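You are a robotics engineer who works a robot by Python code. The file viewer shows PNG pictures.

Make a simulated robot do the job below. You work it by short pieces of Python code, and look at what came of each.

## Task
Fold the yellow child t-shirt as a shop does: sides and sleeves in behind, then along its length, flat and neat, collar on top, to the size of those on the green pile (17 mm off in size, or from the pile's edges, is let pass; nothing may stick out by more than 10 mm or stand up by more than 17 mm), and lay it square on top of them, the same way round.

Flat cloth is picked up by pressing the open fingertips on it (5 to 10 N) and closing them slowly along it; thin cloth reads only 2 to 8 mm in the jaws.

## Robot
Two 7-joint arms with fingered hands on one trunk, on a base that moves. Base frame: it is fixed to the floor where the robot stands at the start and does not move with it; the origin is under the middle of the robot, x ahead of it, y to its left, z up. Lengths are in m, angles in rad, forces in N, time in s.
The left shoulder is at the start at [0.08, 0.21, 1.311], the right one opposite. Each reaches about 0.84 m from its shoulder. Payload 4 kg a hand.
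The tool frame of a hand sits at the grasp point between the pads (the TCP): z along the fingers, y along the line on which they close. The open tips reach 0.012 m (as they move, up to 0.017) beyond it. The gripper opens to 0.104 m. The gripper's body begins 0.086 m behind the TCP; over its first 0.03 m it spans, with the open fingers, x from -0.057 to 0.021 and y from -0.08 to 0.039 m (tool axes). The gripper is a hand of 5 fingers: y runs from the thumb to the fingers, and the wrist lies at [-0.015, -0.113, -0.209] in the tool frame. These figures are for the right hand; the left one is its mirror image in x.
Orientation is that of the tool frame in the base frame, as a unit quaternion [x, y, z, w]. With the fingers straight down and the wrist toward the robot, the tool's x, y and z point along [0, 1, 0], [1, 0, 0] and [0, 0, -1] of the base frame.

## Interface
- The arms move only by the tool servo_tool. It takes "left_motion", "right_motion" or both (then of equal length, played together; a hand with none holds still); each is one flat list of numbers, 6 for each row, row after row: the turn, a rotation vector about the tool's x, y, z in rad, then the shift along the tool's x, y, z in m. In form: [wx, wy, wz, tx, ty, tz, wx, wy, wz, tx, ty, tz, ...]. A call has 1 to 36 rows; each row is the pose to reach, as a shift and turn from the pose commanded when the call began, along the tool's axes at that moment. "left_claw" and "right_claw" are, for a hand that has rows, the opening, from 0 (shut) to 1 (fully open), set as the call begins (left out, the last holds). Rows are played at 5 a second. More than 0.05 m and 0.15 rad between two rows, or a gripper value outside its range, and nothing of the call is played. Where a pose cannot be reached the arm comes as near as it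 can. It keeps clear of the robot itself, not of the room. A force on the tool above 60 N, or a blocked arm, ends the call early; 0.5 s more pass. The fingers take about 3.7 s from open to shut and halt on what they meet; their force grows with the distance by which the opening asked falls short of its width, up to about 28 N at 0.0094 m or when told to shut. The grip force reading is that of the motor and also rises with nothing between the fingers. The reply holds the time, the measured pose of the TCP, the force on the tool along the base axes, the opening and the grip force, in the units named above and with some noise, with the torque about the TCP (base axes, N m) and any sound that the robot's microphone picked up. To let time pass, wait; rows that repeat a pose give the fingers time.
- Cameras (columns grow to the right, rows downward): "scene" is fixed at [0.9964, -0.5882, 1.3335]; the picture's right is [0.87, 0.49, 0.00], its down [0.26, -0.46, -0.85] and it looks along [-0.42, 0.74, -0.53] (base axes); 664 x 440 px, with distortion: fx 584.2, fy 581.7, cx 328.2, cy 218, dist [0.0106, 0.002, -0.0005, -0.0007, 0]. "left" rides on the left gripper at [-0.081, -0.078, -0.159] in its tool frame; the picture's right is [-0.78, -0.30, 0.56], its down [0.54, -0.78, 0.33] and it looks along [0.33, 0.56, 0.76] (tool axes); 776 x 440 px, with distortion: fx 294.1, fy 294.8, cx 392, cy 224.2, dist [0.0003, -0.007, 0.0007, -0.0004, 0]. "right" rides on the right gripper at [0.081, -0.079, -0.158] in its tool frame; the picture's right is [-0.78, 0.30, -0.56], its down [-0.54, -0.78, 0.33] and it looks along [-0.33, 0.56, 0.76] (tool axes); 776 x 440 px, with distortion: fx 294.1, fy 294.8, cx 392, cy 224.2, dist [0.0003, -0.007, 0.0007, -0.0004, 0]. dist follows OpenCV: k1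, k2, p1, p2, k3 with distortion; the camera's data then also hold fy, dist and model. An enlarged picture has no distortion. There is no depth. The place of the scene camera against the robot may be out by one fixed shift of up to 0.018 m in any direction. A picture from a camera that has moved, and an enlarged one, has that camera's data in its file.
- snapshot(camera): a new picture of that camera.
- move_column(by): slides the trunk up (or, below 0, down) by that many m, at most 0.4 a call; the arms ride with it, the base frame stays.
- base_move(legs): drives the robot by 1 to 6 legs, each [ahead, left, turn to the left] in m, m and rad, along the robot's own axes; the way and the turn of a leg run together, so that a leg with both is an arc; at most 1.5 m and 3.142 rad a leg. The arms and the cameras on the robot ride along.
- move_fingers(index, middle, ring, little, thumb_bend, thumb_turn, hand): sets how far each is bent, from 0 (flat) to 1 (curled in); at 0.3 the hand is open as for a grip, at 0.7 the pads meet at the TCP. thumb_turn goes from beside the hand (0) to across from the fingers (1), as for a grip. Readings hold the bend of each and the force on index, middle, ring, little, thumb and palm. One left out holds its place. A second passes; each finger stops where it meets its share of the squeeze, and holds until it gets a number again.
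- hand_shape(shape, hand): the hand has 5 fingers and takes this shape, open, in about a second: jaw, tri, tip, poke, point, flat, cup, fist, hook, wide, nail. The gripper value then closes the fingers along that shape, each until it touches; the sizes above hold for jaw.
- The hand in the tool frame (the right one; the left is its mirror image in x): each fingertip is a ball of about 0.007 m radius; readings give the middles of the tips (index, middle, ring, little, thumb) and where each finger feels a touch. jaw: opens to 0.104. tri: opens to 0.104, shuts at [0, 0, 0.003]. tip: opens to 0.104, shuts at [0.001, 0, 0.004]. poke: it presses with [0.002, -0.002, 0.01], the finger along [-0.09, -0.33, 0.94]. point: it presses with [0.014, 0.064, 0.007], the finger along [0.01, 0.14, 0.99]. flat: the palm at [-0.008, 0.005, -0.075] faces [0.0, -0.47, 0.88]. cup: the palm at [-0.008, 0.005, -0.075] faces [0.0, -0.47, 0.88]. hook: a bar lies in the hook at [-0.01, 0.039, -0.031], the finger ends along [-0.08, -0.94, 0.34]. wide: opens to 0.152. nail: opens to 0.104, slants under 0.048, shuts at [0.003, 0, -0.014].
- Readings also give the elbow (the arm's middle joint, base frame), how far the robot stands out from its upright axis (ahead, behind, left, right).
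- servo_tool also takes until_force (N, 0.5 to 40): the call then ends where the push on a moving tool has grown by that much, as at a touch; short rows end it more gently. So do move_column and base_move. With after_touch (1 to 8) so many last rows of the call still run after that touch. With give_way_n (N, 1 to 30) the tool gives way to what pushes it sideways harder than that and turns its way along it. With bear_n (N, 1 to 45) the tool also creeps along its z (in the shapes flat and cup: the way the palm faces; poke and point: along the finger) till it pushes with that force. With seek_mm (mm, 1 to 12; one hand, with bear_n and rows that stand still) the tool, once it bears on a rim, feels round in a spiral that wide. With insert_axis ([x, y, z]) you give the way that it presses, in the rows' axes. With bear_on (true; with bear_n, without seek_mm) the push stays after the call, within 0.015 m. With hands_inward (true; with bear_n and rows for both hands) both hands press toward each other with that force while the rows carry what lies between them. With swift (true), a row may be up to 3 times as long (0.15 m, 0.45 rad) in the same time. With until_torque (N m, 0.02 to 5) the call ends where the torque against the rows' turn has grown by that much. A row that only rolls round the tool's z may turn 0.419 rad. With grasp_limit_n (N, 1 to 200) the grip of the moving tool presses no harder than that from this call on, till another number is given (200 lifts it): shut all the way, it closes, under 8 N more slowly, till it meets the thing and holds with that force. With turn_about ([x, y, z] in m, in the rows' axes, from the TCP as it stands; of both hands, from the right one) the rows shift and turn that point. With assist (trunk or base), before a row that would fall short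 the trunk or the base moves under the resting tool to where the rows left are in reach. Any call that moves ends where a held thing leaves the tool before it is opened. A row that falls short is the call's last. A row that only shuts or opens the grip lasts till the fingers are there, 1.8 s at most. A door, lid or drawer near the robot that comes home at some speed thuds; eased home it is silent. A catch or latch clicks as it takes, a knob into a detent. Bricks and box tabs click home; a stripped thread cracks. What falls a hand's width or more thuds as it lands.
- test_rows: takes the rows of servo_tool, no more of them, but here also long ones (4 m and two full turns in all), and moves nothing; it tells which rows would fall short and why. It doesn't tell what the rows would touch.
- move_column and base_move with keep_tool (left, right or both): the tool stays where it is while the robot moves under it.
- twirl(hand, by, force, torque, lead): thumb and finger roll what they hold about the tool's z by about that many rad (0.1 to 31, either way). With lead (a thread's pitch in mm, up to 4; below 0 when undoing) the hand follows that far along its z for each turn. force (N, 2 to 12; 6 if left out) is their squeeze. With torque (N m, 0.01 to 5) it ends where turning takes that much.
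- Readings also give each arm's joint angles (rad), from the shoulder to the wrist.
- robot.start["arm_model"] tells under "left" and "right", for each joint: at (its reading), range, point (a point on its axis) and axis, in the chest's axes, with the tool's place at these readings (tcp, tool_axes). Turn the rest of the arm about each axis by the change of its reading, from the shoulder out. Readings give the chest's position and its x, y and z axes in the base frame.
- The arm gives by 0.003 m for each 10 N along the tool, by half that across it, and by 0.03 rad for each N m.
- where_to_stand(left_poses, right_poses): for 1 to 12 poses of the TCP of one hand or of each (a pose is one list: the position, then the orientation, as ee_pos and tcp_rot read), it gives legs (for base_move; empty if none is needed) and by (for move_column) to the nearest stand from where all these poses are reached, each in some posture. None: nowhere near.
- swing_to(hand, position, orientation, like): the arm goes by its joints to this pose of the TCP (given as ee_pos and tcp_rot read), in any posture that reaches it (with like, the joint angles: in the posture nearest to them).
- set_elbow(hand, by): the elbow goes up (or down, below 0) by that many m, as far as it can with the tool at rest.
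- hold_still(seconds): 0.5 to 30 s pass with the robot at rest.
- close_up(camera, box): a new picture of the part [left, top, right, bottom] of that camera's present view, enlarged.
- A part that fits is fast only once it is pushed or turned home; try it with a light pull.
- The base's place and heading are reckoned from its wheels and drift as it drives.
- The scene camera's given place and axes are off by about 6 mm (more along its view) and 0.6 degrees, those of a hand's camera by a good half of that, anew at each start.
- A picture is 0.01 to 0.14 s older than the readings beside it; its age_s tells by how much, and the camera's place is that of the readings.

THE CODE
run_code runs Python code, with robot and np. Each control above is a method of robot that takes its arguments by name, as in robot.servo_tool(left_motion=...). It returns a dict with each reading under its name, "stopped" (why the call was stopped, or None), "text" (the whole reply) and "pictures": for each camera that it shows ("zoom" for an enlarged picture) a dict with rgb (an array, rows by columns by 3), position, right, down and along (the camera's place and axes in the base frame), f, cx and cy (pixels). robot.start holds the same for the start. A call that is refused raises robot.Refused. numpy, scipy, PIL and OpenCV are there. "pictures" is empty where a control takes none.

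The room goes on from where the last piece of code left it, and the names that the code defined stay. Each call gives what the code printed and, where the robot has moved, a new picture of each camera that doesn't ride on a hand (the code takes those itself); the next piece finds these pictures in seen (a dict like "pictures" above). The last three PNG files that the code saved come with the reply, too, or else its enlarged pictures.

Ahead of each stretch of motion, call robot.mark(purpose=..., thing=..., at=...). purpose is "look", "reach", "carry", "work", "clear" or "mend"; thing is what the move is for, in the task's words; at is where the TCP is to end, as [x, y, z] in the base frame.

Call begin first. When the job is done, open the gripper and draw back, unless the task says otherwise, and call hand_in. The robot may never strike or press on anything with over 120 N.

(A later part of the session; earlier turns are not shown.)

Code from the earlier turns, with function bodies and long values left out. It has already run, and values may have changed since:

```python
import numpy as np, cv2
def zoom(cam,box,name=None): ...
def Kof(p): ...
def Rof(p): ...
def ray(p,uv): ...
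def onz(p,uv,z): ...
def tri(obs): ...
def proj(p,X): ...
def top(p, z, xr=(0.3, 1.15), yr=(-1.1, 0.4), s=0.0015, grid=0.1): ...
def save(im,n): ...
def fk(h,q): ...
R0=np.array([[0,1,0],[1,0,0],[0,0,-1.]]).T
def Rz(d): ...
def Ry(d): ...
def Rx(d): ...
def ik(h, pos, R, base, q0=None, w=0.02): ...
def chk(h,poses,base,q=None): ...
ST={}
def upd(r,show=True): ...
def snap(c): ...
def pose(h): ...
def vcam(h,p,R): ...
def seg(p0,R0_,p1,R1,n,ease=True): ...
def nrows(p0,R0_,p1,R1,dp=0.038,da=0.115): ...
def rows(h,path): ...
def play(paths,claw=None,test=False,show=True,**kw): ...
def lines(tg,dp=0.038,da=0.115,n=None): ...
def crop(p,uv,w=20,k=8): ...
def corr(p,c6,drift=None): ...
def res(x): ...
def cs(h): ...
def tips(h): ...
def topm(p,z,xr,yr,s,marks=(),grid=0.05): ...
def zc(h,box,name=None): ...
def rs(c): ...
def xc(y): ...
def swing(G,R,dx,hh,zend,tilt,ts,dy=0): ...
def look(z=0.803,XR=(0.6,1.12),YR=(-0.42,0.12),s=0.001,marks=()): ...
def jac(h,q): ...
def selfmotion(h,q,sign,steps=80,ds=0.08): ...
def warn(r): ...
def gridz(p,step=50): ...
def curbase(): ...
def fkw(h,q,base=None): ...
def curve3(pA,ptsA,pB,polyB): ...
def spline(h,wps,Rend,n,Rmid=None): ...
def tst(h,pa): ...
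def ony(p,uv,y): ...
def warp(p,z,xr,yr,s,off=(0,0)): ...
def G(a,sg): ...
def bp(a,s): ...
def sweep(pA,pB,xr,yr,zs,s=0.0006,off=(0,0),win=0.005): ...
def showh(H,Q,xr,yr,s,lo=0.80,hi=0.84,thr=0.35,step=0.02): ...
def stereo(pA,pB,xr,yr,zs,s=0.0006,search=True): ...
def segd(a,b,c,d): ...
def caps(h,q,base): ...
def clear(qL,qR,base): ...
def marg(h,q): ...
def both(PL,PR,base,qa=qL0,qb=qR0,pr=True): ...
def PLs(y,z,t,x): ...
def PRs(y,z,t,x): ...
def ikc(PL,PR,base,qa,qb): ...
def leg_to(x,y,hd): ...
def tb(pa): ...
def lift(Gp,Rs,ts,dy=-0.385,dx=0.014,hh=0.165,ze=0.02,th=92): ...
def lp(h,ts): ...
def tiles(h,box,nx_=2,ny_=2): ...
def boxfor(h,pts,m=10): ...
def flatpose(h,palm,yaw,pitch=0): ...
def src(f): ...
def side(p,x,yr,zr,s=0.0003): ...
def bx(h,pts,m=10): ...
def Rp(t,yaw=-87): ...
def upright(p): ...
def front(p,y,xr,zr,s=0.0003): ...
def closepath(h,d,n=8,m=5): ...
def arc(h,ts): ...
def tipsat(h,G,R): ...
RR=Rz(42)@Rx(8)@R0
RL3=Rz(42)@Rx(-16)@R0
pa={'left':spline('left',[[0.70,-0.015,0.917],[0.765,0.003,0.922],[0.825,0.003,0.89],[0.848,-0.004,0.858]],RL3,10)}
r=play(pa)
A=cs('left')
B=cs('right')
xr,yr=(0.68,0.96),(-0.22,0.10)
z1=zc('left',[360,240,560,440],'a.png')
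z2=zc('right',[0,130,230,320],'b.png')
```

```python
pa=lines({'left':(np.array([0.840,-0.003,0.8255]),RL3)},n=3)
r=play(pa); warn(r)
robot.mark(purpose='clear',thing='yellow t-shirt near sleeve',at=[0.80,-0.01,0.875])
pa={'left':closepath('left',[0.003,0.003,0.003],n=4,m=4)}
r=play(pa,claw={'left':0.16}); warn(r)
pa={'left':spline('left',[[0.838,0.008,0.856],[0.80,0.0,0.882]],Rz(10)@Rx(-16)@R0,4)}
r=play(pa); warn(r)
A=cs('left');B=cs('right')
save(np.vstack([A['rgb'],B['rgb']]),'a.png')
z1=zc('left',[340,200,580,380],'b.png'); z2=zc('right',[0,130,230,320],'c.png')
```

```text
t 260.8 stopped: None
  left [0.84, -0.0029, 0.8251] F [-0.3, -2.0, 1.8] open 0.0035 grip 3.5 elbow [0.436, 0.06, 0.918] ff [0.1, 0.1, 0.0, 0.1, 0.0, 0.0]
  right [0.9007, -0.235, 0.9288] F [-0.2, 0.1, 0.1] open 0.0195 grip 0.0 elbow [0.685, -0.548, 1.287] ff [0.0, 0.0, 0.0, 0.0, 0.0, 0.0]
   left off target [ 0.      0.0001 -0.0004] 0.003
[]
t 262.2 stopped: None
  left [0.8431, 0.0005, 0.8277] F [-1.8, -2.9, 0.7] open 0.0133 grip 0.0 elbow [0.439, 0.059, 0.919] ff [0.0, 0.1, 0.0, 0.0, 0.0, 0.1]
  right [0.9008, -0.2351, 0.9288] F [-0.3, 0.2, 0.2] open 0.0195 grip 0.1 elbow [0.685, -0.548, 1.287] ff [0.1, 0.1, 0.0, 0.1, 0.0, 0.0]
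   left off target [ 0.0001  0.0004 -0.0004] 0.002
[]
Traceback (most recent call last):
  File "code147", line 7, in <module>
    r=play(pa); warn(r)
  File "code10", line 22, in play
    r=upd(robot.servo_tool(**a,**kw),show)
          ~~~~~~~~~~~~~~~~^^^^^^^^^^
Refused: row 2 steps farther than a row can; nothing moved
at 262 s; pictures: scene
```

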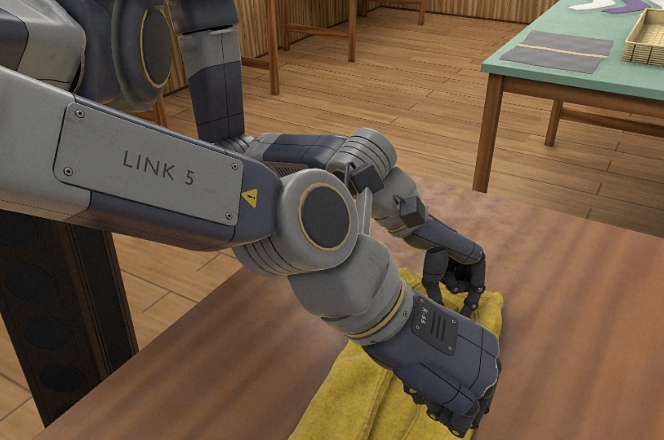

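```python
pa={'left':spline('left',[[0.838,0.008,0.856],[0.80,0.0,0.875]],Rz(14)@Rx(-16)@R0,5)}
r=play(pa); warn(r)
A=cs('left');B=cs('right')
save(np.vstack([A['rgb'],B['rgb']]),'a.png')
z1=zc('left',[340,200,580,380],'b.png'); z2=zc('right',[0,130,230,320],'c.png')
```

```text
t 263.6 stopped: None
  left [0.7993, -0.0001, 0.8756] F [-0.8, -1.0, 0.4] open 0.0133 grip 0.1 elbow [0.415, 0.0759, 0.914] ff [0.0, 0.0, 0.0, 0.1, 0.0, 0.0]
  right [0.9006, -0.235, 0.9289] F [-0.1, 0.2, 0.0] open 0.0195 grip 0.1 elbow [0.685, -0.548, 1.287] ff [0.1, 0.0, 0.1, 0.1, 0.1, 0.0]
   left off target [-0.0007 -0.0001  0.0006] 0.008
[]
at 264 s; pictures: scene, a.png, b.png, c.png
```

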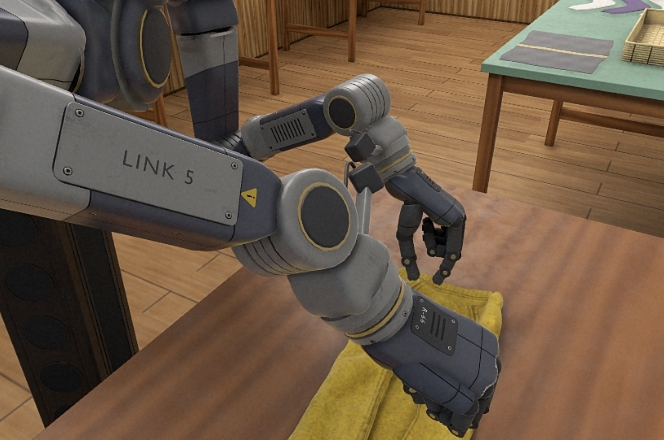

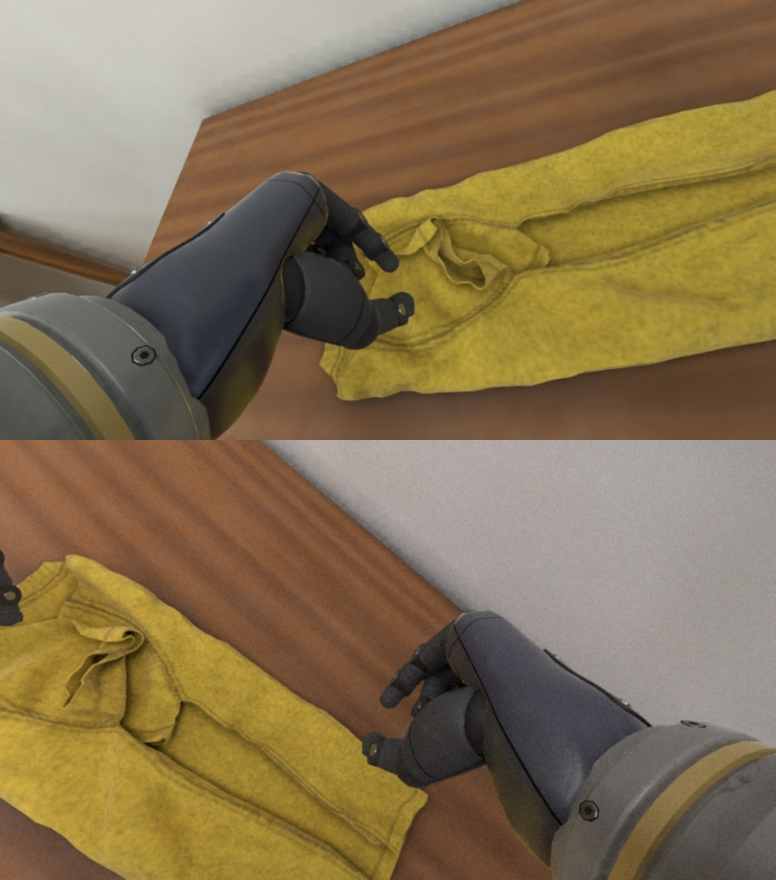

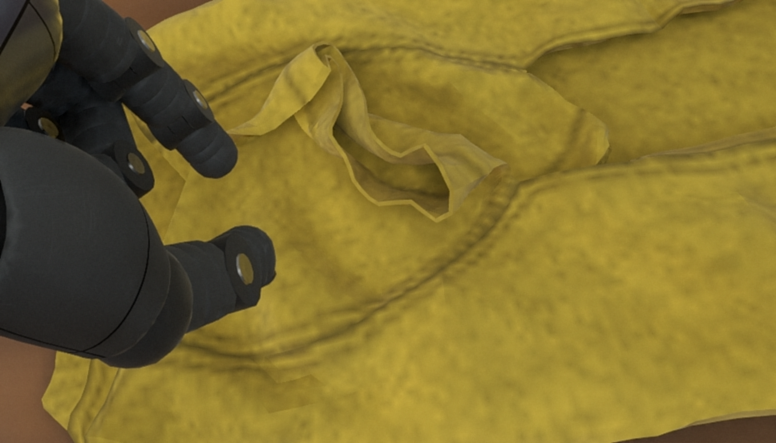

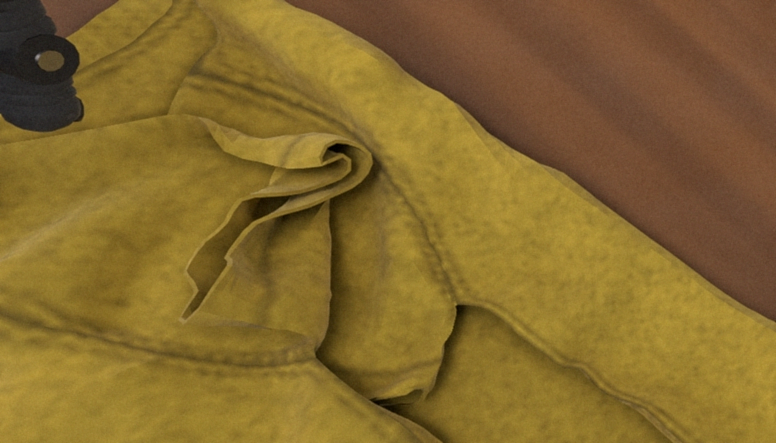

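```python
for a,b in (((437,220),(183,320)),((520,183),(318,357)),((325,48),(340,148)),((232,132),(203,120)),((345,152),(243,198))):
    print(tri([(z1,a),(z2,b)]))
xr,yr=(0.70,0.93),(-0.14,0.10)
RS=Rz(42)@Rx(-16)@R0
S0=np.array([0.806,-0.022,0.826]); S1=np.array([0.850,-0.072,0.823])
def tp(G,w=0.021): return [G+RS@np.array([0,w,0.003]),G+RS@np.array([0,-w,0.003])]
save(np.hstack([topm(A,0.82,xr,yr,0.0004,tp(S0)+tp(S1),0.02),topm(B,0.82,xr,yr,0.0004,tp(S0)+tp(S1),0.02)]),'a.png')
```

```text
(array([ 0.7939, -0.0555,  0.8345]), [0.0003, 0.0003])
(array([ 0.807 , -0.0821,  0.8162]), [0.0008, 0.0008])
(array([ 0.8596, -0.0317,  0.8347]), [0.0007, 0.0007])
(array([0.8392, 0.0064, 0.8285]), [0.0015, 0.0015])
(array([ 0.8258, -0.0299,  0.8301]), [0.0044, 0.0044])
at 264 s; pictures: a.png
```

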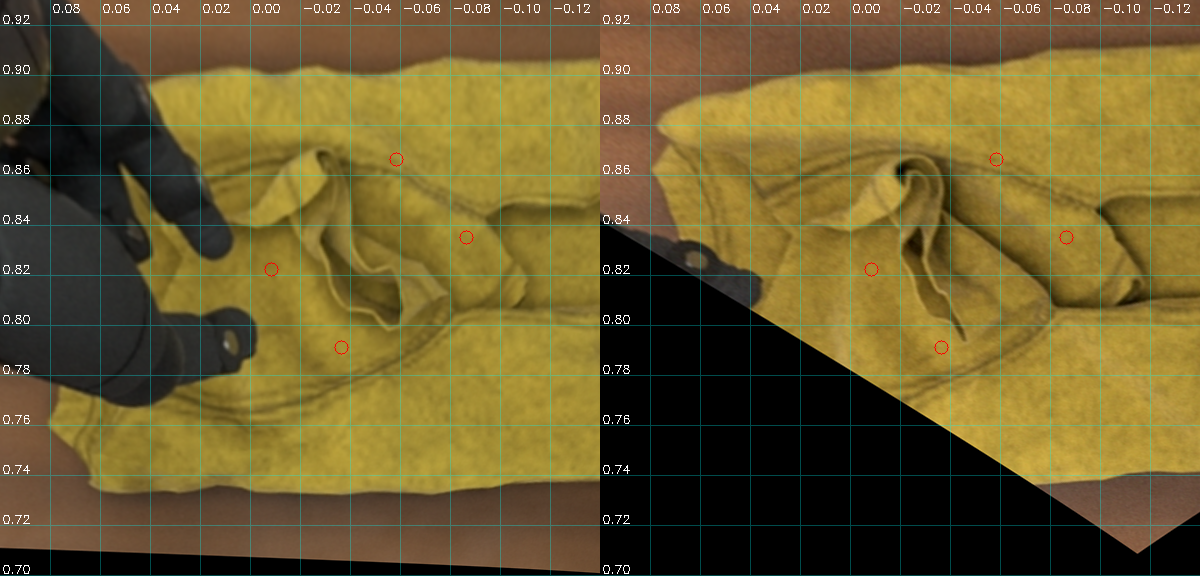

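```python
S0=np.array([0.799,-0.022,0.8275]); S1=np.array([0.856,-0.074,0.8275])
p1=spline('left',[[0.793,-0.014,0.845],S0],RS,5)
pa={'left':p1+seg(S0,RS,S1,RS,6,ease=False)+seg(S1,RS,S1+[0.0,0.01,0.045],RS,2)}
print(tb(pa))
robot.mark(purpose='work',thing='yellow t-shirt near cuff: smooth',at=[float(x) for x in S1])
r=play(pa,claw={'left':0.2}); warn(r)
A=cs('left');B=cs('right')
save(np.vstack([A['rgb'],B['rgb']]),'a.png')
z2=zc('right',[0,130,230,320],'c.png')
```

```text
every row is in reach
left fingertips at the last pose, as now bent (base frame): [[0.868, -0.055, 0.869], [0.839, -0.051, 0.915], [0.825, -0.04, 0.919], [0.815, -0.032, 0.922], [0.845, -0.076, 0.87]]
t 266.6 stopped: None
  left [0.8559, -0.0641, 0.8723] F [-1.6, -2.2, 0.3] open 0.0175 grip 0.0 elbow [0.48, 0.03, 0.935] ff [0.0, 0.0, 0.0, 0.1, 0.1, 0.0]
  right [0.9007, -0.2351, 0.929] F [-0.1, 0.3, 0.1] open 0.0195 grip 0.0 elbow [0.685, -0.548, 1.287] ff [0.0, 0.0, 0.1, 0.1, 0.0, 0.1]
   left off target [-0.0001 -0.0001 -0.0002] 0.007
[]
at 267 s; pictures: scene, a.png, c.png
```

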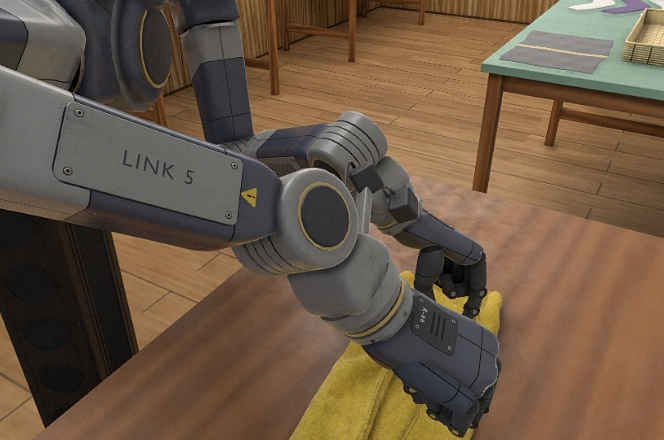

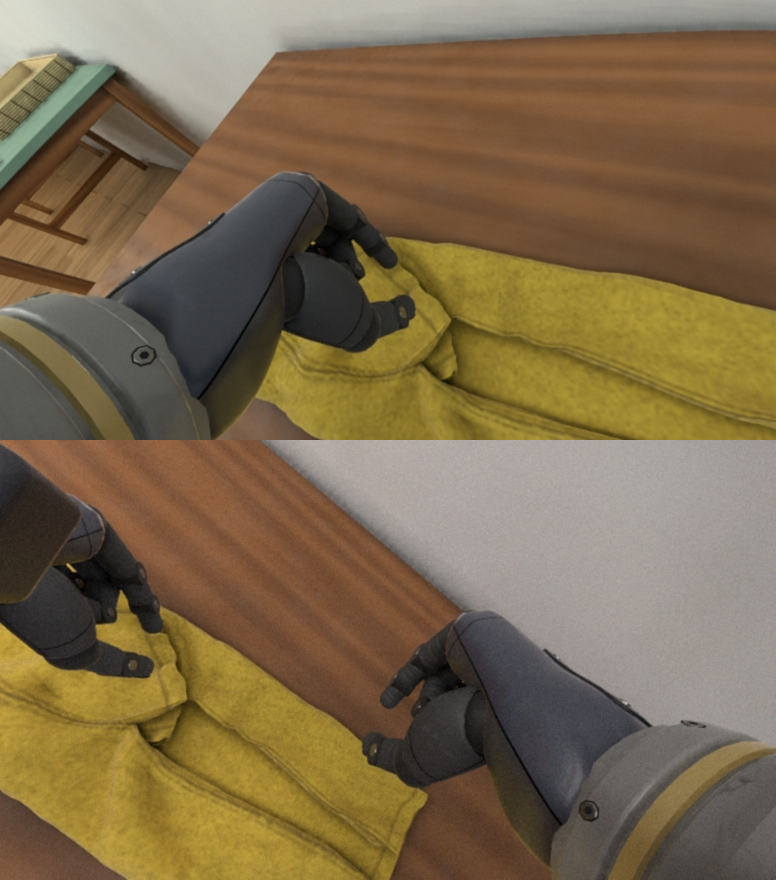

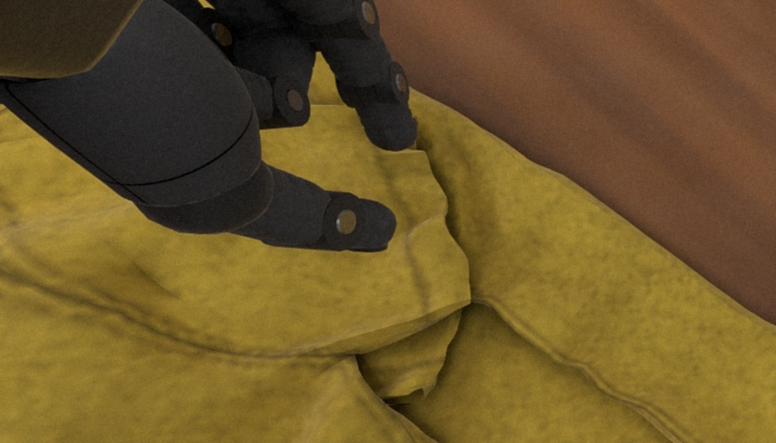

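```python
Rv=Rz(4)@Rx(-8)@R0
pa={'left':spline('left',[[0.835,0.0,0.92],[0.80,0.075,0.945]],Rv,6)}
robot.mark(purpose='clear',thing='yellow t-shirt',at=[0.725,0.07,0.94])
r=play(pa); warn(r)
SA=zc('left',[370,40,776,420]); FA=cs('left')
pa=lines({'left':(np.array([0.725,0.07,0.94]),Rv)},n=3)
r=play(pa); warn(r)
SB=zc('left',[360,30,776,360]); FB=cs('left'); B=cs('right')
save(np.vstack([FB['rgb'],B['rgb']]),'a.png')
xr,yr=(0.69,0.95),(-0.24,0.11)
H,Q,C=stereo(SA,SB,xr,yr,np.arange(0.796,0.86,0.001))
save(np.hstack([showh(H,Q,xr,yr,0.0006,hi=0.85),top(SB,0.813,xr,yr,0.0006,0.02),top(B,0.813,xr,yr,0.0006,0.02)]),'b.png'); save(SB['rgb'],'c.png')
```

```text
t 268.3 stopped: None
  left [0.8001, 0.0753, 0.9449] F [-0.3, -3.2, 1.4] open 0.0175 grip 0.1 elbow [0.481, 0.077, 0.929] ff [0.1, 0.0, 0.1, 0.0, 0.0, 0.0]
  right [0.9007, -0.2351, 0.929] F [-0.2, 0.1, -0.4] open 0.0195 grip 0.1 elbow [0.684, -0.548, 1.287] ff [0.0, 0.0, 0.0, 0.0, 0.0, 0.1]
   left off target [ 0.0001  0.0003 -0.0001] 0.011
[]
t 269.4 stopped: None
  left [0.7251, 0.0695, 0.9403] F [-0.4, -1.3, 0.9] open 0.0175 grip 0.1 elbow [0.416, 0.082, 0.9129] ff [0.0, 0.0, 0.0, 0.0, 0.0, 0.1]
  right [0.901, -0.2351, 0.9288] F [0.2, 1.1, -0.6] open 0.0195 grip 0.1 elbow [0.685, -0.548, 1.287] ff [0.0, 0.0, 0.1, 0.0, 0.1, 0.0]
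   left off target [ 0.0001 -0.0005  0.0003] 0.008
[]
offset 0.0 [0.165 0.174 0.197 0.275 0.451 0.49  0.311 0.211 0.181 0.172 0.168] dv 0.2756238608024099
at 269 s; pictures: scene, a.png, b.png, c.png
```

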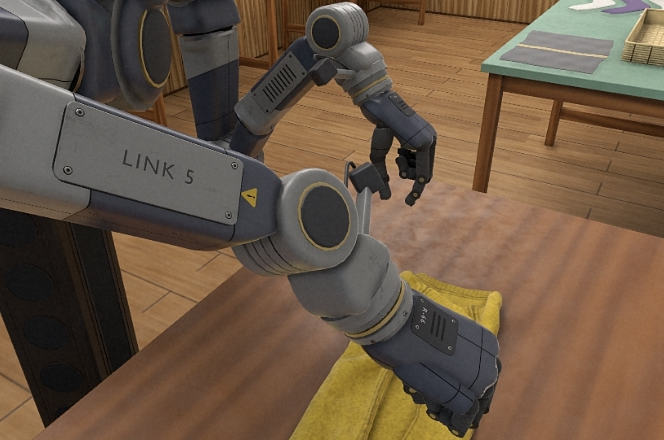

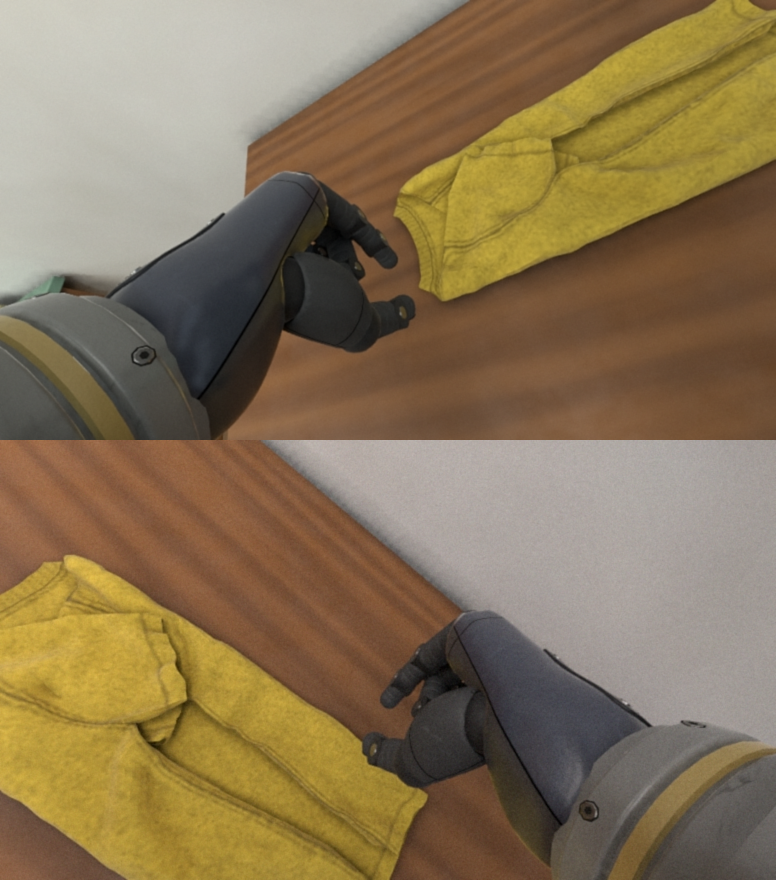

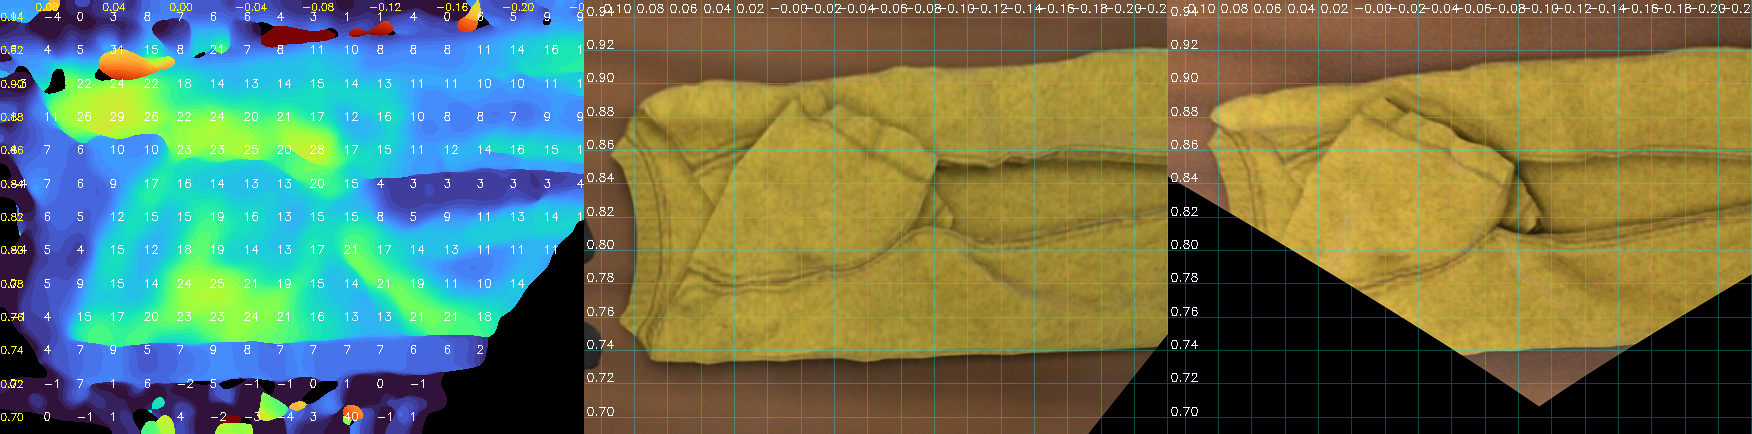

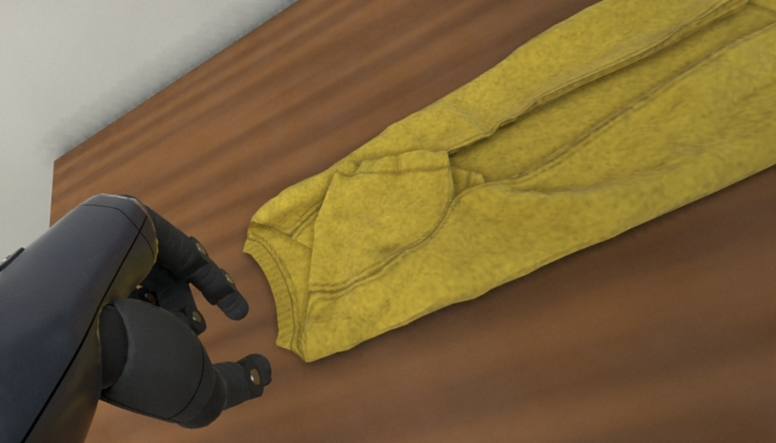

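```python
robot.mark(purpose='reach',thing='yellow t-shirt side folds',at=[0.72,0.04,0.85])
r=upd(robot.hand_shape(shape='jaw',hand='left'),False); r=upd(robot.hand_shape(shape='jaw',hand='right'))
CMD={h:pose(h) for h in('left','right')}
print(ST['left_fingertips'],ST['right_fingertips'])
# fingers at +y tool; level the three tips, thumb raised
RPL=Rz(3)@Ry(10)@Rx(-5)@R0; RPR=Rz(8)@Ry(10)@Rx(5)@R0
for h,R in(('left',RPL),('right',RPR)):
    t=np.array([[0.006,0.025,0.004],[-0.011,0.025,0.004],[-0.0275,0.026,0.0],[-0.042,0.026,-0.014],[0,-0.026,0.003]])*[1 if h=='right' else -1,1,1]
    print(h,np.round(t@R.T,4).tolist())
qa,qb=np.array(ST['left_joint angles']),np.array(ST['right_joint angles'])
for y in (0.04,-0.05,-0.15):
    qa,qb,e,m,c=ikc((np.array([0.72,y-0.01,0.82]),RPL),(np.array([0.875,y+0.01,0.82]),RPR),curbase(),qa,qb); print(e,m,clear(qa,qb,curbase()),np.round(qa,2),np.round(qb,2))
```

```text
t 271.5 stopped: None
  left [0.7251, 0.0695, 0.9398] F [-0.6, -1.4, 1.2] open 0.0952 grip 0.2 elbow [0.416, 0.082, 0.9129] ff [0.0, 0.0, 0.1, 0.0, 0.0, 0.0]
  right [0.9007, -0.2351, 0.9289] F [0.1, 1.1, -0.6] open 0.094 grip 0.0 elbow [0.685, -0.548, 1.287] ff [0.1, 0.0, 0.0, 0.0, 0.0, 0.0]
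[[-0.0065, 0.0592, 0.0028], [0.0111, 0.0588, 0.0044], [0.0287, 0.0583, 0.0], [0.0427, 0.0572, -0.0195], [0.0003, -0.0596, 0.0014]] [[0.0059, 0.0571, 0.0028], [-0.0101, 0.0532, 0.0034], [-0.0282, 0.0549, 0.0007], [-0.0434, 0.0471, -0.0133], [0.0002, -0.0594, 0.0015]]
left [[0.0243, -0.0051, -0.0078], [0.0232, 0.0118, -0.0092], [0.0237, 0.0287, -0.0069], [0.0251, 0.0444, 0.0056], [-0.0261, -0.0016, 0.0016]]
right [[0.0229, 0.0096, -0.0078], [0.025, -0.0072, -0.0092], [0.0288, -0.0236, -0.0069], [0.0331, -0.0388, 0.0056], [-0.0259, -0.0034, 0.0016]]
3.379486342899245e-05 0.524017603742484 ((np.float64(0.049), 'palm', 'wrist'), (np.float64(0.025), 'Lfing')) [-0.48  0.06 -0.16  1.9  -0.   -1.48  0.21] [ 0.52  0.94 -1.59  1.58  0.47 -1.44  1.53]
3.431280460590761e-05 0.4983169779584007 ((np.float64(0.049), 'palm', 'wrist'), (np.float64(0.025), 'Lfing')) [-0.62  0.14 -0.36  1.82 -0.11 -1.51  0.53] [ 0.94  0.81 -1.72  1.83  0.37 -1.45  1.35]
5.895514068530995e-05 0.4546995470969286 ((np.float64(0.049), 'palm', 'wrist'), (np.float64(0.025), 'Lfing')) [-0.8   0.34 -0.52  1.63 -0.14 -1.55  0.87] [ 1.3   1.11 -2.04  2.    0.49 -1.2   1.42]
at 272 s; pictures: scene
```

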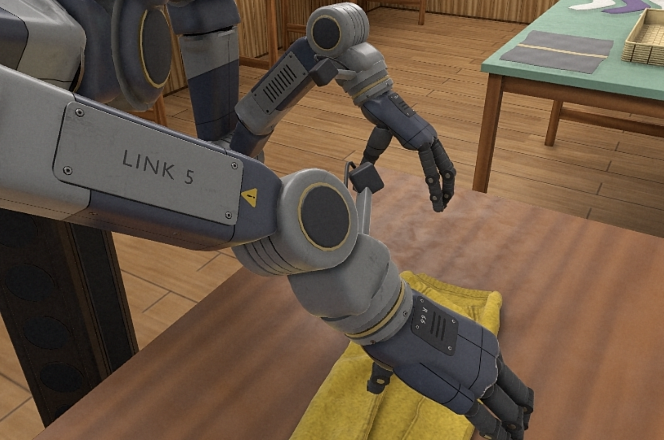

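```python
RPL=Rz(3)@Ry(13)@Rx(-5)@R0; RPR=Rz(7)@Ry(14)@Rx(5)@R0
def midtip(h,R,op=None):
    t=np.array(ST[h+'_fingertips'])[:3].copy()
    if op: t=np.array([[0.006,op,0.004],[-0.011,op,0.004],[-0.0275,op,0.0]])*[1 if h=='right' else -1,1,1]
    w=t@R.T; return w.mean(0)
TLp=np.array([0.752,0.043,0.85])-midtip('left',RPL,0.038); TRp=np.array([0.876,0.045,0.855])-midtip('right',RPR,0.038)
pa={'left':seg(*CMD['left'],TLp,RPL,9),'right':spline('right',[[0.875,-0.06,0.915],TRp],RPR,9)}
print(tb(pa))
r=play(pa,claw={'left':0.6,'right':0.6}); warn(r)
print(tips('left'),tips('right'))
A=cs('left');B=cs('right')
save(np.vstack([A['rgb'],B['rgb']]),'a.png')
```

```text
every row is in reach
left fingertips at the last pose, as now bent (base frame): [[0.774, 0.027, 0.846], [0.772, 0.044, 0.844], [0.772, 0.061, 0.846], [0.773, 0.078, 0.864], [0.658, 0.027, 0.875]]
right fingertips at the last pose, as now bent (base frame): [[0.892, 0.064, 0.851], [0.895, 0.047, 0.848], [0.899, 0.031, 0.851], [0.902, 0.014, 0.868], [0.781, 0.044, 0.88]]
t 276.8 stopped: None
  left [0.7163, 0.0305, 0.8617] F [-0.1, -0.1, 0.8] open 0.0612 grip 0.0 elbow [0.406, 0.082, 0.913] ff [0.0, 0.1, 0.0, 0.0, 0.1, 0.1]
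  right [0.8384, 0.0516, 0.867] F [1.7, 0.8, 0.9] open 0.0628 grip 0.2 elbow [0.886, -0.258, 1.176] ff [0.0, 0.0, 0.1, 0.0, 0.0, 0.1]
   left off target [-0.0001 -0.0001 -0.0004] 0.003
   right off target [-0.0006  0.0005 -0.0007] 0.007
[]
[[0.7519 0.0261 0.8493]
 [0.7516 0.0432 0.8479]
 [0.7522 0.0589 0.8499]
 [0.7523 0.0752 0.8608]
 [0.6777 0.0281 0.8674]] [[0.8736 0.0623 0.8548]
 [0.876  0.0454 0.8523]
 [0.878  0.0292 0.8553]
 [0.8834 0.013  0.8651]
 [0.7999 0.0473 0.8738]]
at 277 s; pictures: scene, a.png
```

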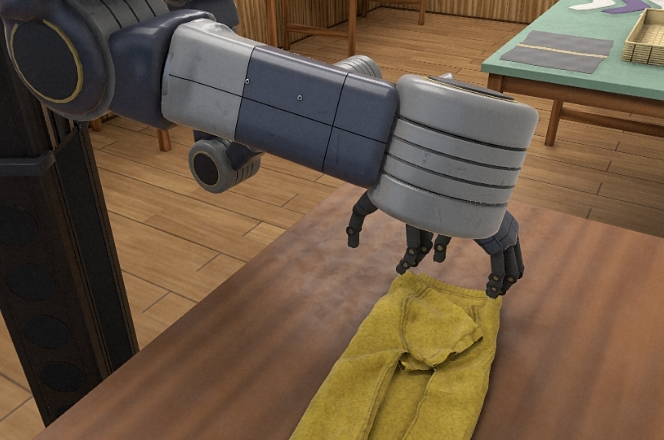

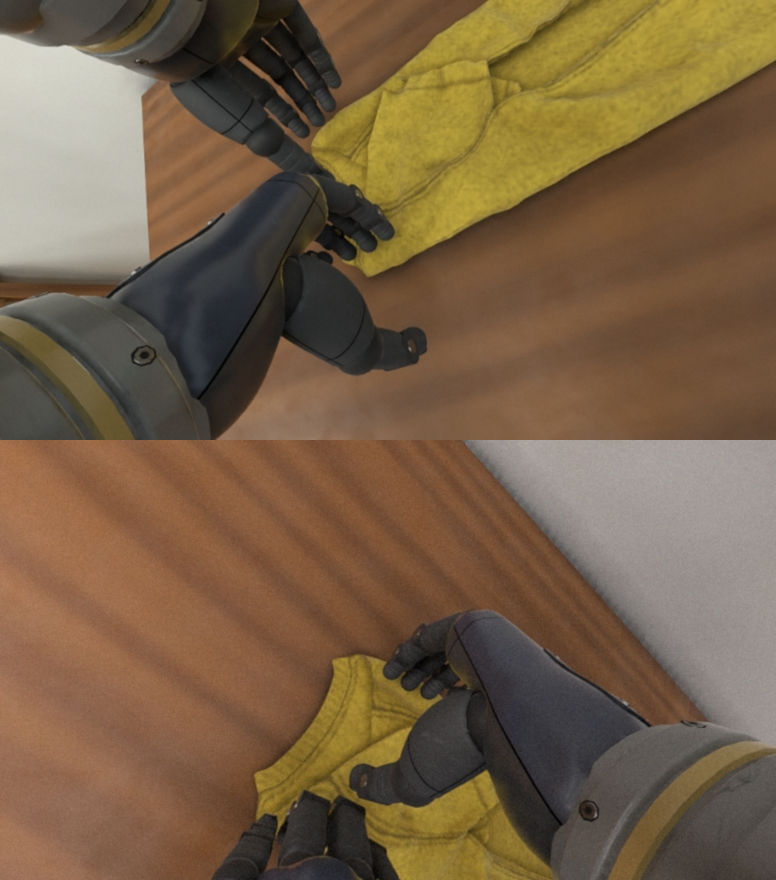

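```python
MT={'left':midtip('left',RPL),'right':midtip('right',RPR)}; RP={'left':RPL,'right':RPR}
def at(h,x,y,z): return (np.array([x,y,z])-MT[h],RP[h])
pa={'left':[at('left',0.750,0.043,0.83),at('left',0.745,0.043,0.818),at('left',0.741,0.043,0.8112),at('left',0.741,0.043,0.8108),at('left',0.741,0.043,0.8108)],
    'right':[at('right',0.877,0.045,0.835),at('right',0.886,0.045,0.821),at('right',0.894,0.045,0.8115),at('right',0.894,0.045,0.811),at('right',0.894,0.045,0.811)]}
robot.mark(purpose='work',thing='yellow t-shirt side folds: press flat',at=[float(x) for x in pa['right'][-1][0]])
r=play(pa); warn(r); print(tips('left')[:3],tips('right')[:3])
pa={'left':[at('left',0.741,0.04,0.83),at('left',0.746,0.015,0.845),at('left',0.75,-0.008,0.845)],
    'right':[at('right',0.894,0.042,0.83),at('right',0.892,0.018,0.845),at('right',0.89,-0.006,0.845)]}
r=play(pa); warn(r)
A=cs('left');B=cs('right')
save(np.vstack([A['rgb'],B['rgb']]),'a.png'); zoom('scene',[350,250,530,370],'b.png')
```

```text
t 278.2 stopped: None
  left [0.7053, 0.0315, 0.8245] F [0.1, -0.2, 2.8] open 0.0612 grip 0.0 elbow [0.374, 0.089, 0.911] ff [0.0, 0.1, 0.1, 0.0, 0.1, 0.0]
  right [0.8571, 0.0512, 0.825] F [-1.3, 0.9, 3.2] open 0.0616 grip 0.0 elbow [0.882, -0.261, 1.154] ff [0.0, 0.0, 0.1, 0.0, 0.1, 0.1]
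   left off target [-0.0001  0.0007  0.001 ] 0.004
   right off target [0.0005 0.0002 0.001 ] 0.006
[]
[[0.7409 0.0272 0.8121]
 [0.7406 0.0443 0.8107]
 [0.7415 0.0615 0.8139]] [[0.8923 0.0618 0.8128]
 [0.8931 0.0445 0.8113]
 [0.8966 0.0286 0.813 ]]
t 279.4 stopped: None
  left [0.7145, -0.0209, 0.8576] F [-1.7, 0.1, 0.6] open 0.0616 grip 0.0 elbow [0.412, 0.079, 0.914] ff [0.1, 0.0, 0.0, 0.0, 0.0, 0.0]
  right [0.8523, -0.0005, 0.8577] F [0.8, 2.6, -0.5] open 0.0632 grip 0.1 elbow [0.883, -0.314, 1.178] ff [0.0, 0.0, 0.0, 0.1, 0.1, 0.0]
   left off target [ 0.0001 -0.0007 -0.0001] 0.01
   right off target [-0.0003 -0.0005 -0.0003] 0.003
[]
at 279 s; pictures: scene, a.png, b.png
```

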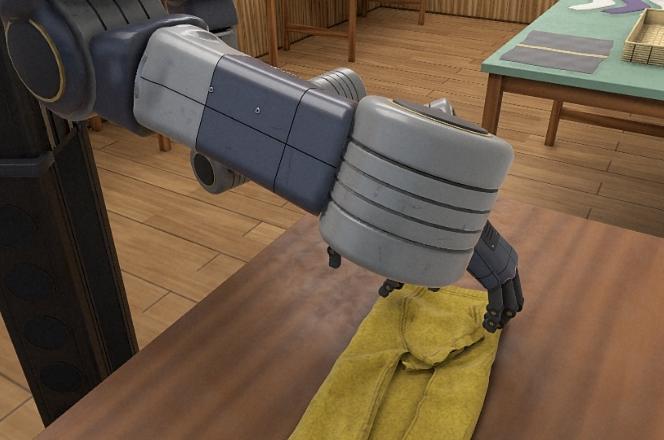

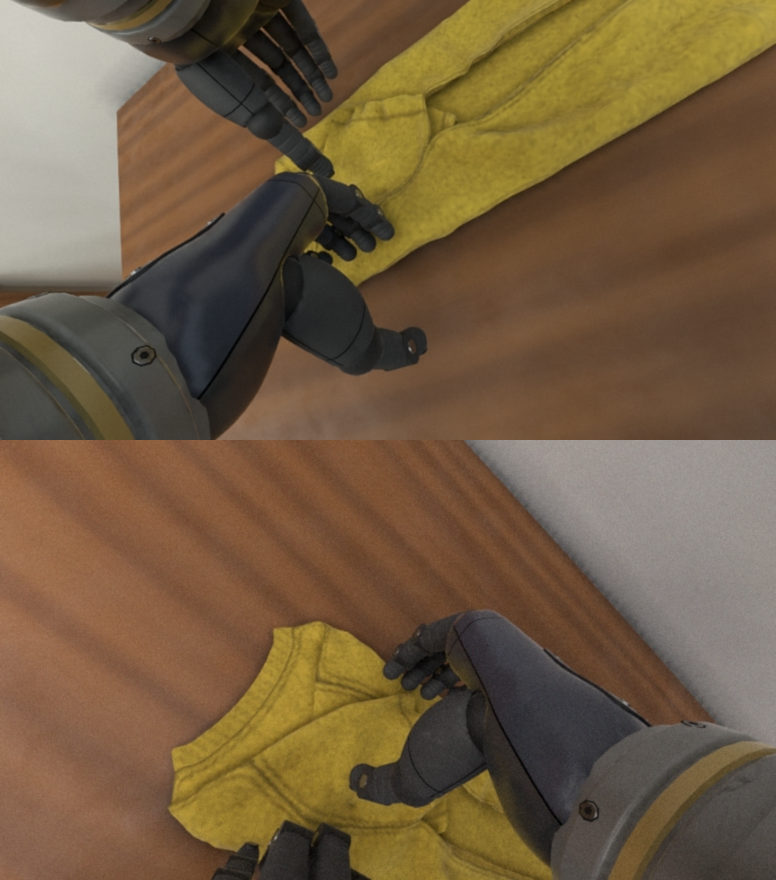

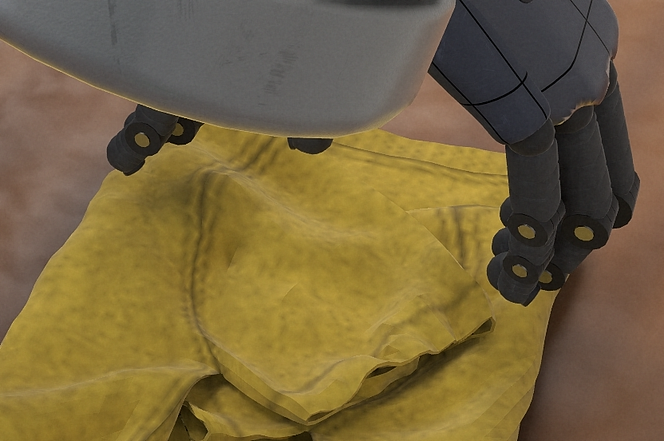

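```python
zr=zc('right',[150,160,420,420]); save(zr['rgb'],'a.png')
xr,yr=(0.69,0.95),(-0.12,0.11)
save(np.hstack([top(B,0.81,xr,yr,0.0005,0.02),top(A,0.81,xr,yr,0.0005,0.02)]),'b.png'); print(B['position'],A['position'])
```

```text
[0.8071 0.0573 1.0406] [ 0.6774 -0.0934  1.0352]
at 279 s; pictures: a.png, b.png
```

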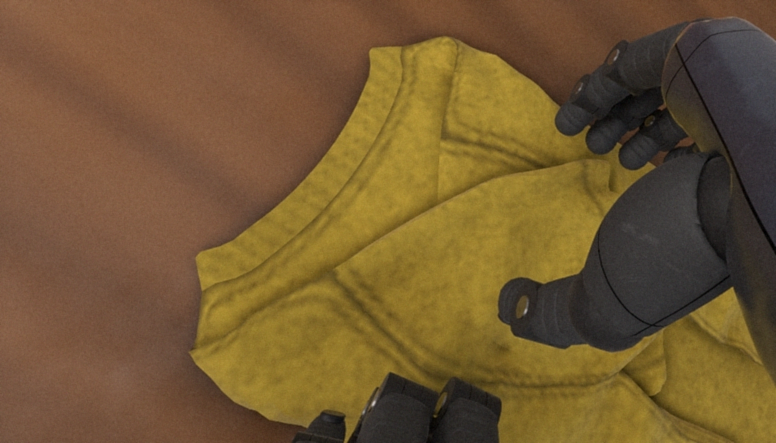

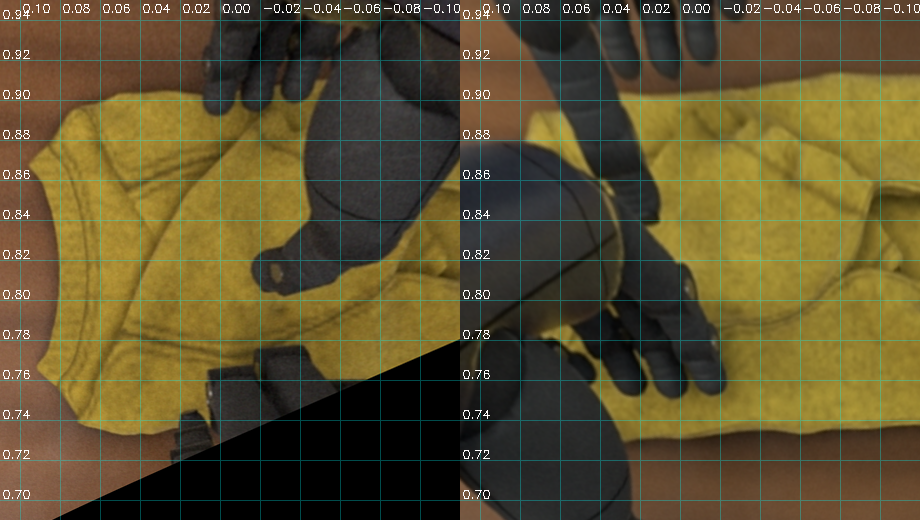

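```python
def dabs(h,pts,sl,z=0.8104):
    out=[]
    for i,(x,y) in enumerate(pts):
        if i>0: out.append(at(h,x+sl,y+0.008,0.834))
        out+= [at(h,x+sl*0.7,y,0.822),at(h,x,y,z),at(h,x,y,z),at(h,x,y-0.004,0.828)]
    return out
ys=[-0.007,-0.056,-0.105,-0.154]
pa={'left':dabs('left',list(zip([0.740,0.742,0.745,0.748],ys)),0.007),'right':dabs('right',list(zip([0.899,0.904,0.907,0.911],ys)),-0.006)}
pa['left'].append(at('left',0.748,-0.165,0.86)); pa['right'].append(at('right',0.911,-0.165,0.86))
print(tb(pa))
robot.mark(purpose='work',thing='yellow t-shirt side folds: press flat',at=[float(x) for x in pa['right'][-1][0]])
r=play(pa); warn(r)
A=cs('left');B=cs('right')
save(np.vstack([A['rgb'],B['rgb']]),'a.png')
xr,yr=(0.69,0.96),(-0.38,0.11)
save(np.vstack([top(B,0.81,xr,yr,0.0006,0.02),top(A,0.81,xr,yr,0.0006,0.02)]),'b.png'); print(B['position'],A['position'])
```

```text
every row is in reach
left fingertips at the last pose, as now bent (base frame): [[0.749, -0.181, 0.861], [0.749, -0.164, 0.86], [0.749, -0.147, 0.862], [0.748, -0.132, 0.872], [0.674, -0.179, 0.878]]
right fingertips at the last pose, as now bent (base frame): [[0.908, -0.149, 0.86], [0.911, -0.165, 0.859], [0.913, -0.181, 0.861], [0.919, -0.198, 0.871], [0.835, -0.163, 0.88]]
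t 283.8 stopped: None
  left [0.7122, -0.1776, 0.873] F [-1.3, -0.2, -1.0] open 0.0612 grip 0.1 elbow [0.467, 0.028, 0.931] ff [0.0, 0.0, 0.1, 0.1, 0.0, 0.0]
  right [0.8734, -0.159, 0.8732] F [0.0, 0.5, -1.7] open 0.0628 grip 0.0 elbow [0.818, -0.464, 1.242] ff [0.1, 0.1, 0.0, 0.0, 0.0, 0.0]
   left off target [-0.0002 -0.0004  0.0003] 0.003
   right off target [-0.0002 -0.      0.0002] 0.008
[]
[ 0.8295 -0.0998  1.0561] [ 0.6738 -0.2505  1.0502]
at 284 s; pictures: scene, a.png, b.png
```

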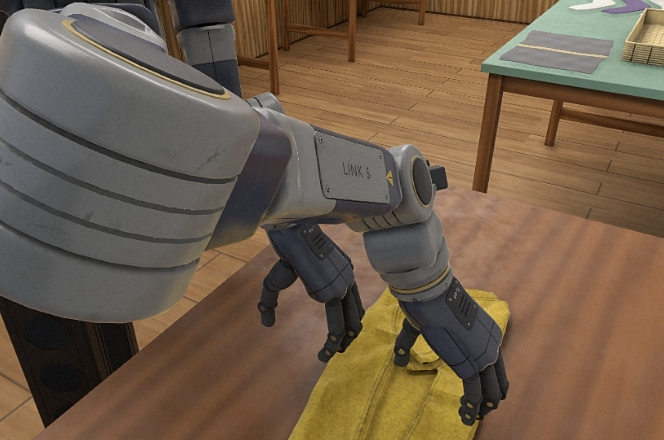

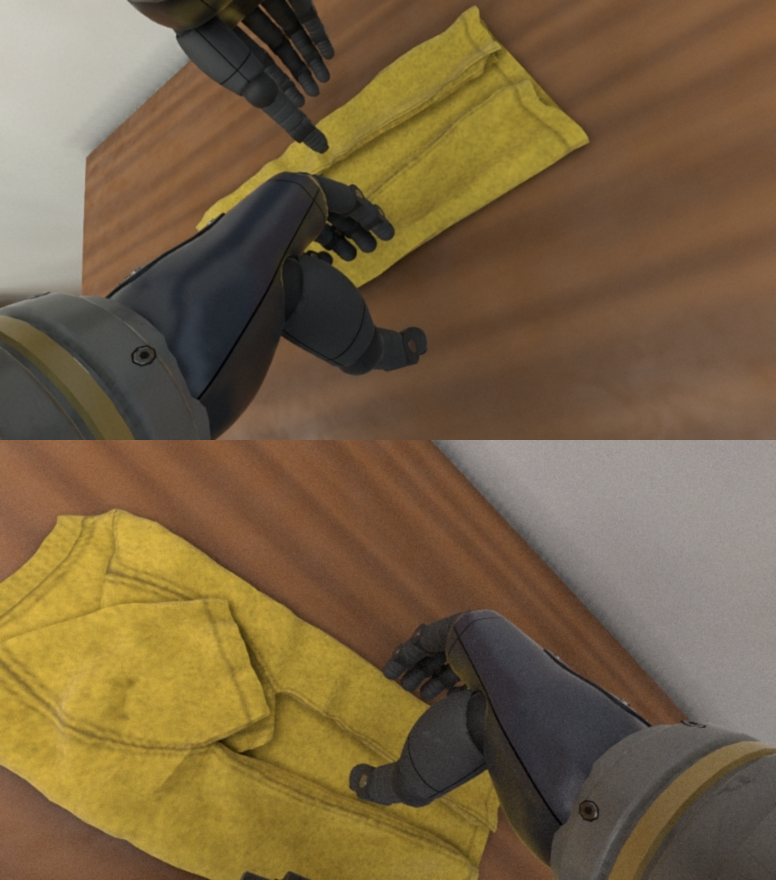

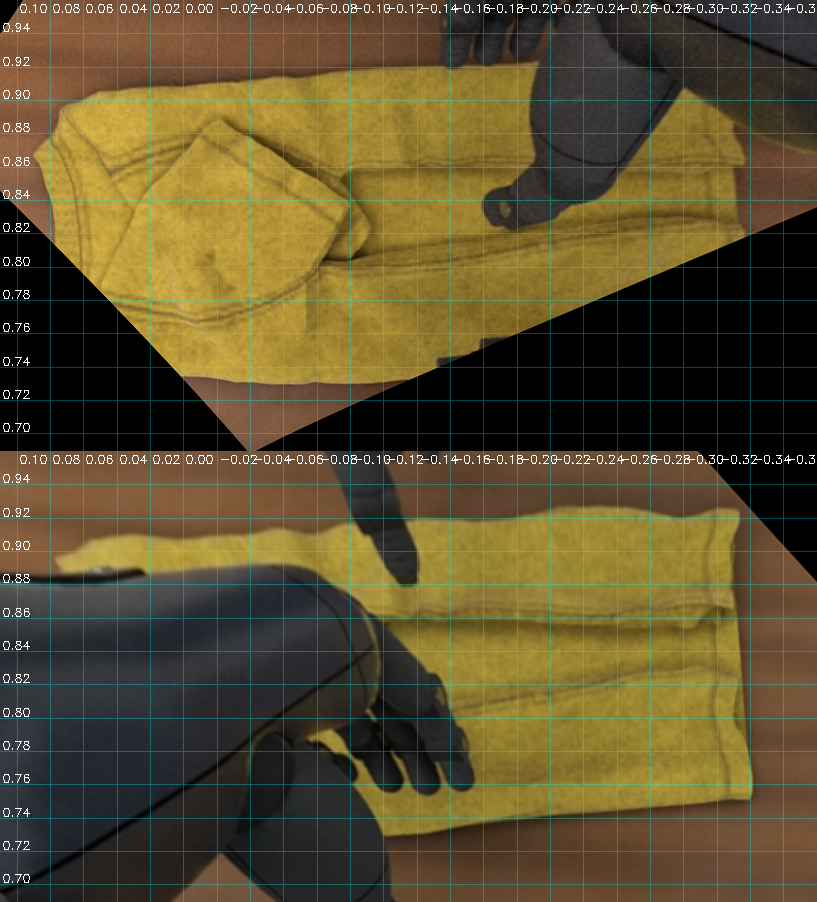

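```python
ys=[-0.203,-0.252,-0.303]
pr=[at('right',0.912,-0.195,0.836)]+dabs('right',list(zip([0.918,0.919,0.916],ys)),-0.002)
pr+= [at('right',0.916,-0.30,0.865),at('right',0.916,-0.275,0.90),at('right',0.92,-0.24,0.925)]
pl=seg(*CMD['left'],np.array([0.735,-0.16,0.925]),Rz(5)@Ry(5)@R0,4); pl+= [pl[-1]]*(len(pr)-len(pl))
pa={'left':pl,'right':pr}
print(tb(pa))
robot.mark(purpose='work',thing='yellow t-shirt side folds: press flat',at=[float(x) for x in pr[-5][0]])
r=play(pa); warn(r)
A=cs('left');B=cs('right')
save(np.vstack([A['rgb'],B['rgb']]),'a.png')
xr,yr=(0.69,0.96),(-0.38,0.11)
save(np.vstack([top(B,0.81,xr,yr,0.0006,0.02),top(A,0.81,xr,yr,0.0006,0.02)]),'b.png'); print(B['position'],A['position'])
```

```text
every row is in reach
left fingertips at the last pose, as now bent (base frame): [[0.773, -0.162, 0.918], [0.772, -0.145, 0.918], [0.772, -0.128, 0.921], [0.77, -0.114, 0.933], [0.697, -0.163, 0.925]]
right fingertips at the last pose, as now bent (base frame): [[0.918, -0.223, 0.925], [0.919, -0.24, 0.924], [0.923, -0.256, 0.926], [0.929, -0.272, 0.936], [0.844, -0.239, 0.944]]
t 288.5 stopped: None
  left [0.7352, -0.1598, 0.9248] F [-1.8, -0.4, 1.5] open 0.0612 grip 0.0 elbow [0.49, 0.016, 0.943] ff [0.1, 0.0, 0.0, 0.0, 0.0, 0.0]
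  right [0.8828, -0.2347, 0.9382] F [0.3, -1.1, -0.2] open 0.0628 grip 0.1 elbow [0.725, -0.53, 1.288] ff [0.1, 0.0, 0.0, 0.1, 0.1, 0.0]
   left off target [ 0.0002  0.0002 -0.0002] 0.004
   right off target [ 0.0002 -0.0007  0.0002] 0.004
[]
[ 0.837  -0.176   1.1208] [ 0.6755 -0.2506  1.0872]
at 288 s; pictures: scene, a.png, b.png
```

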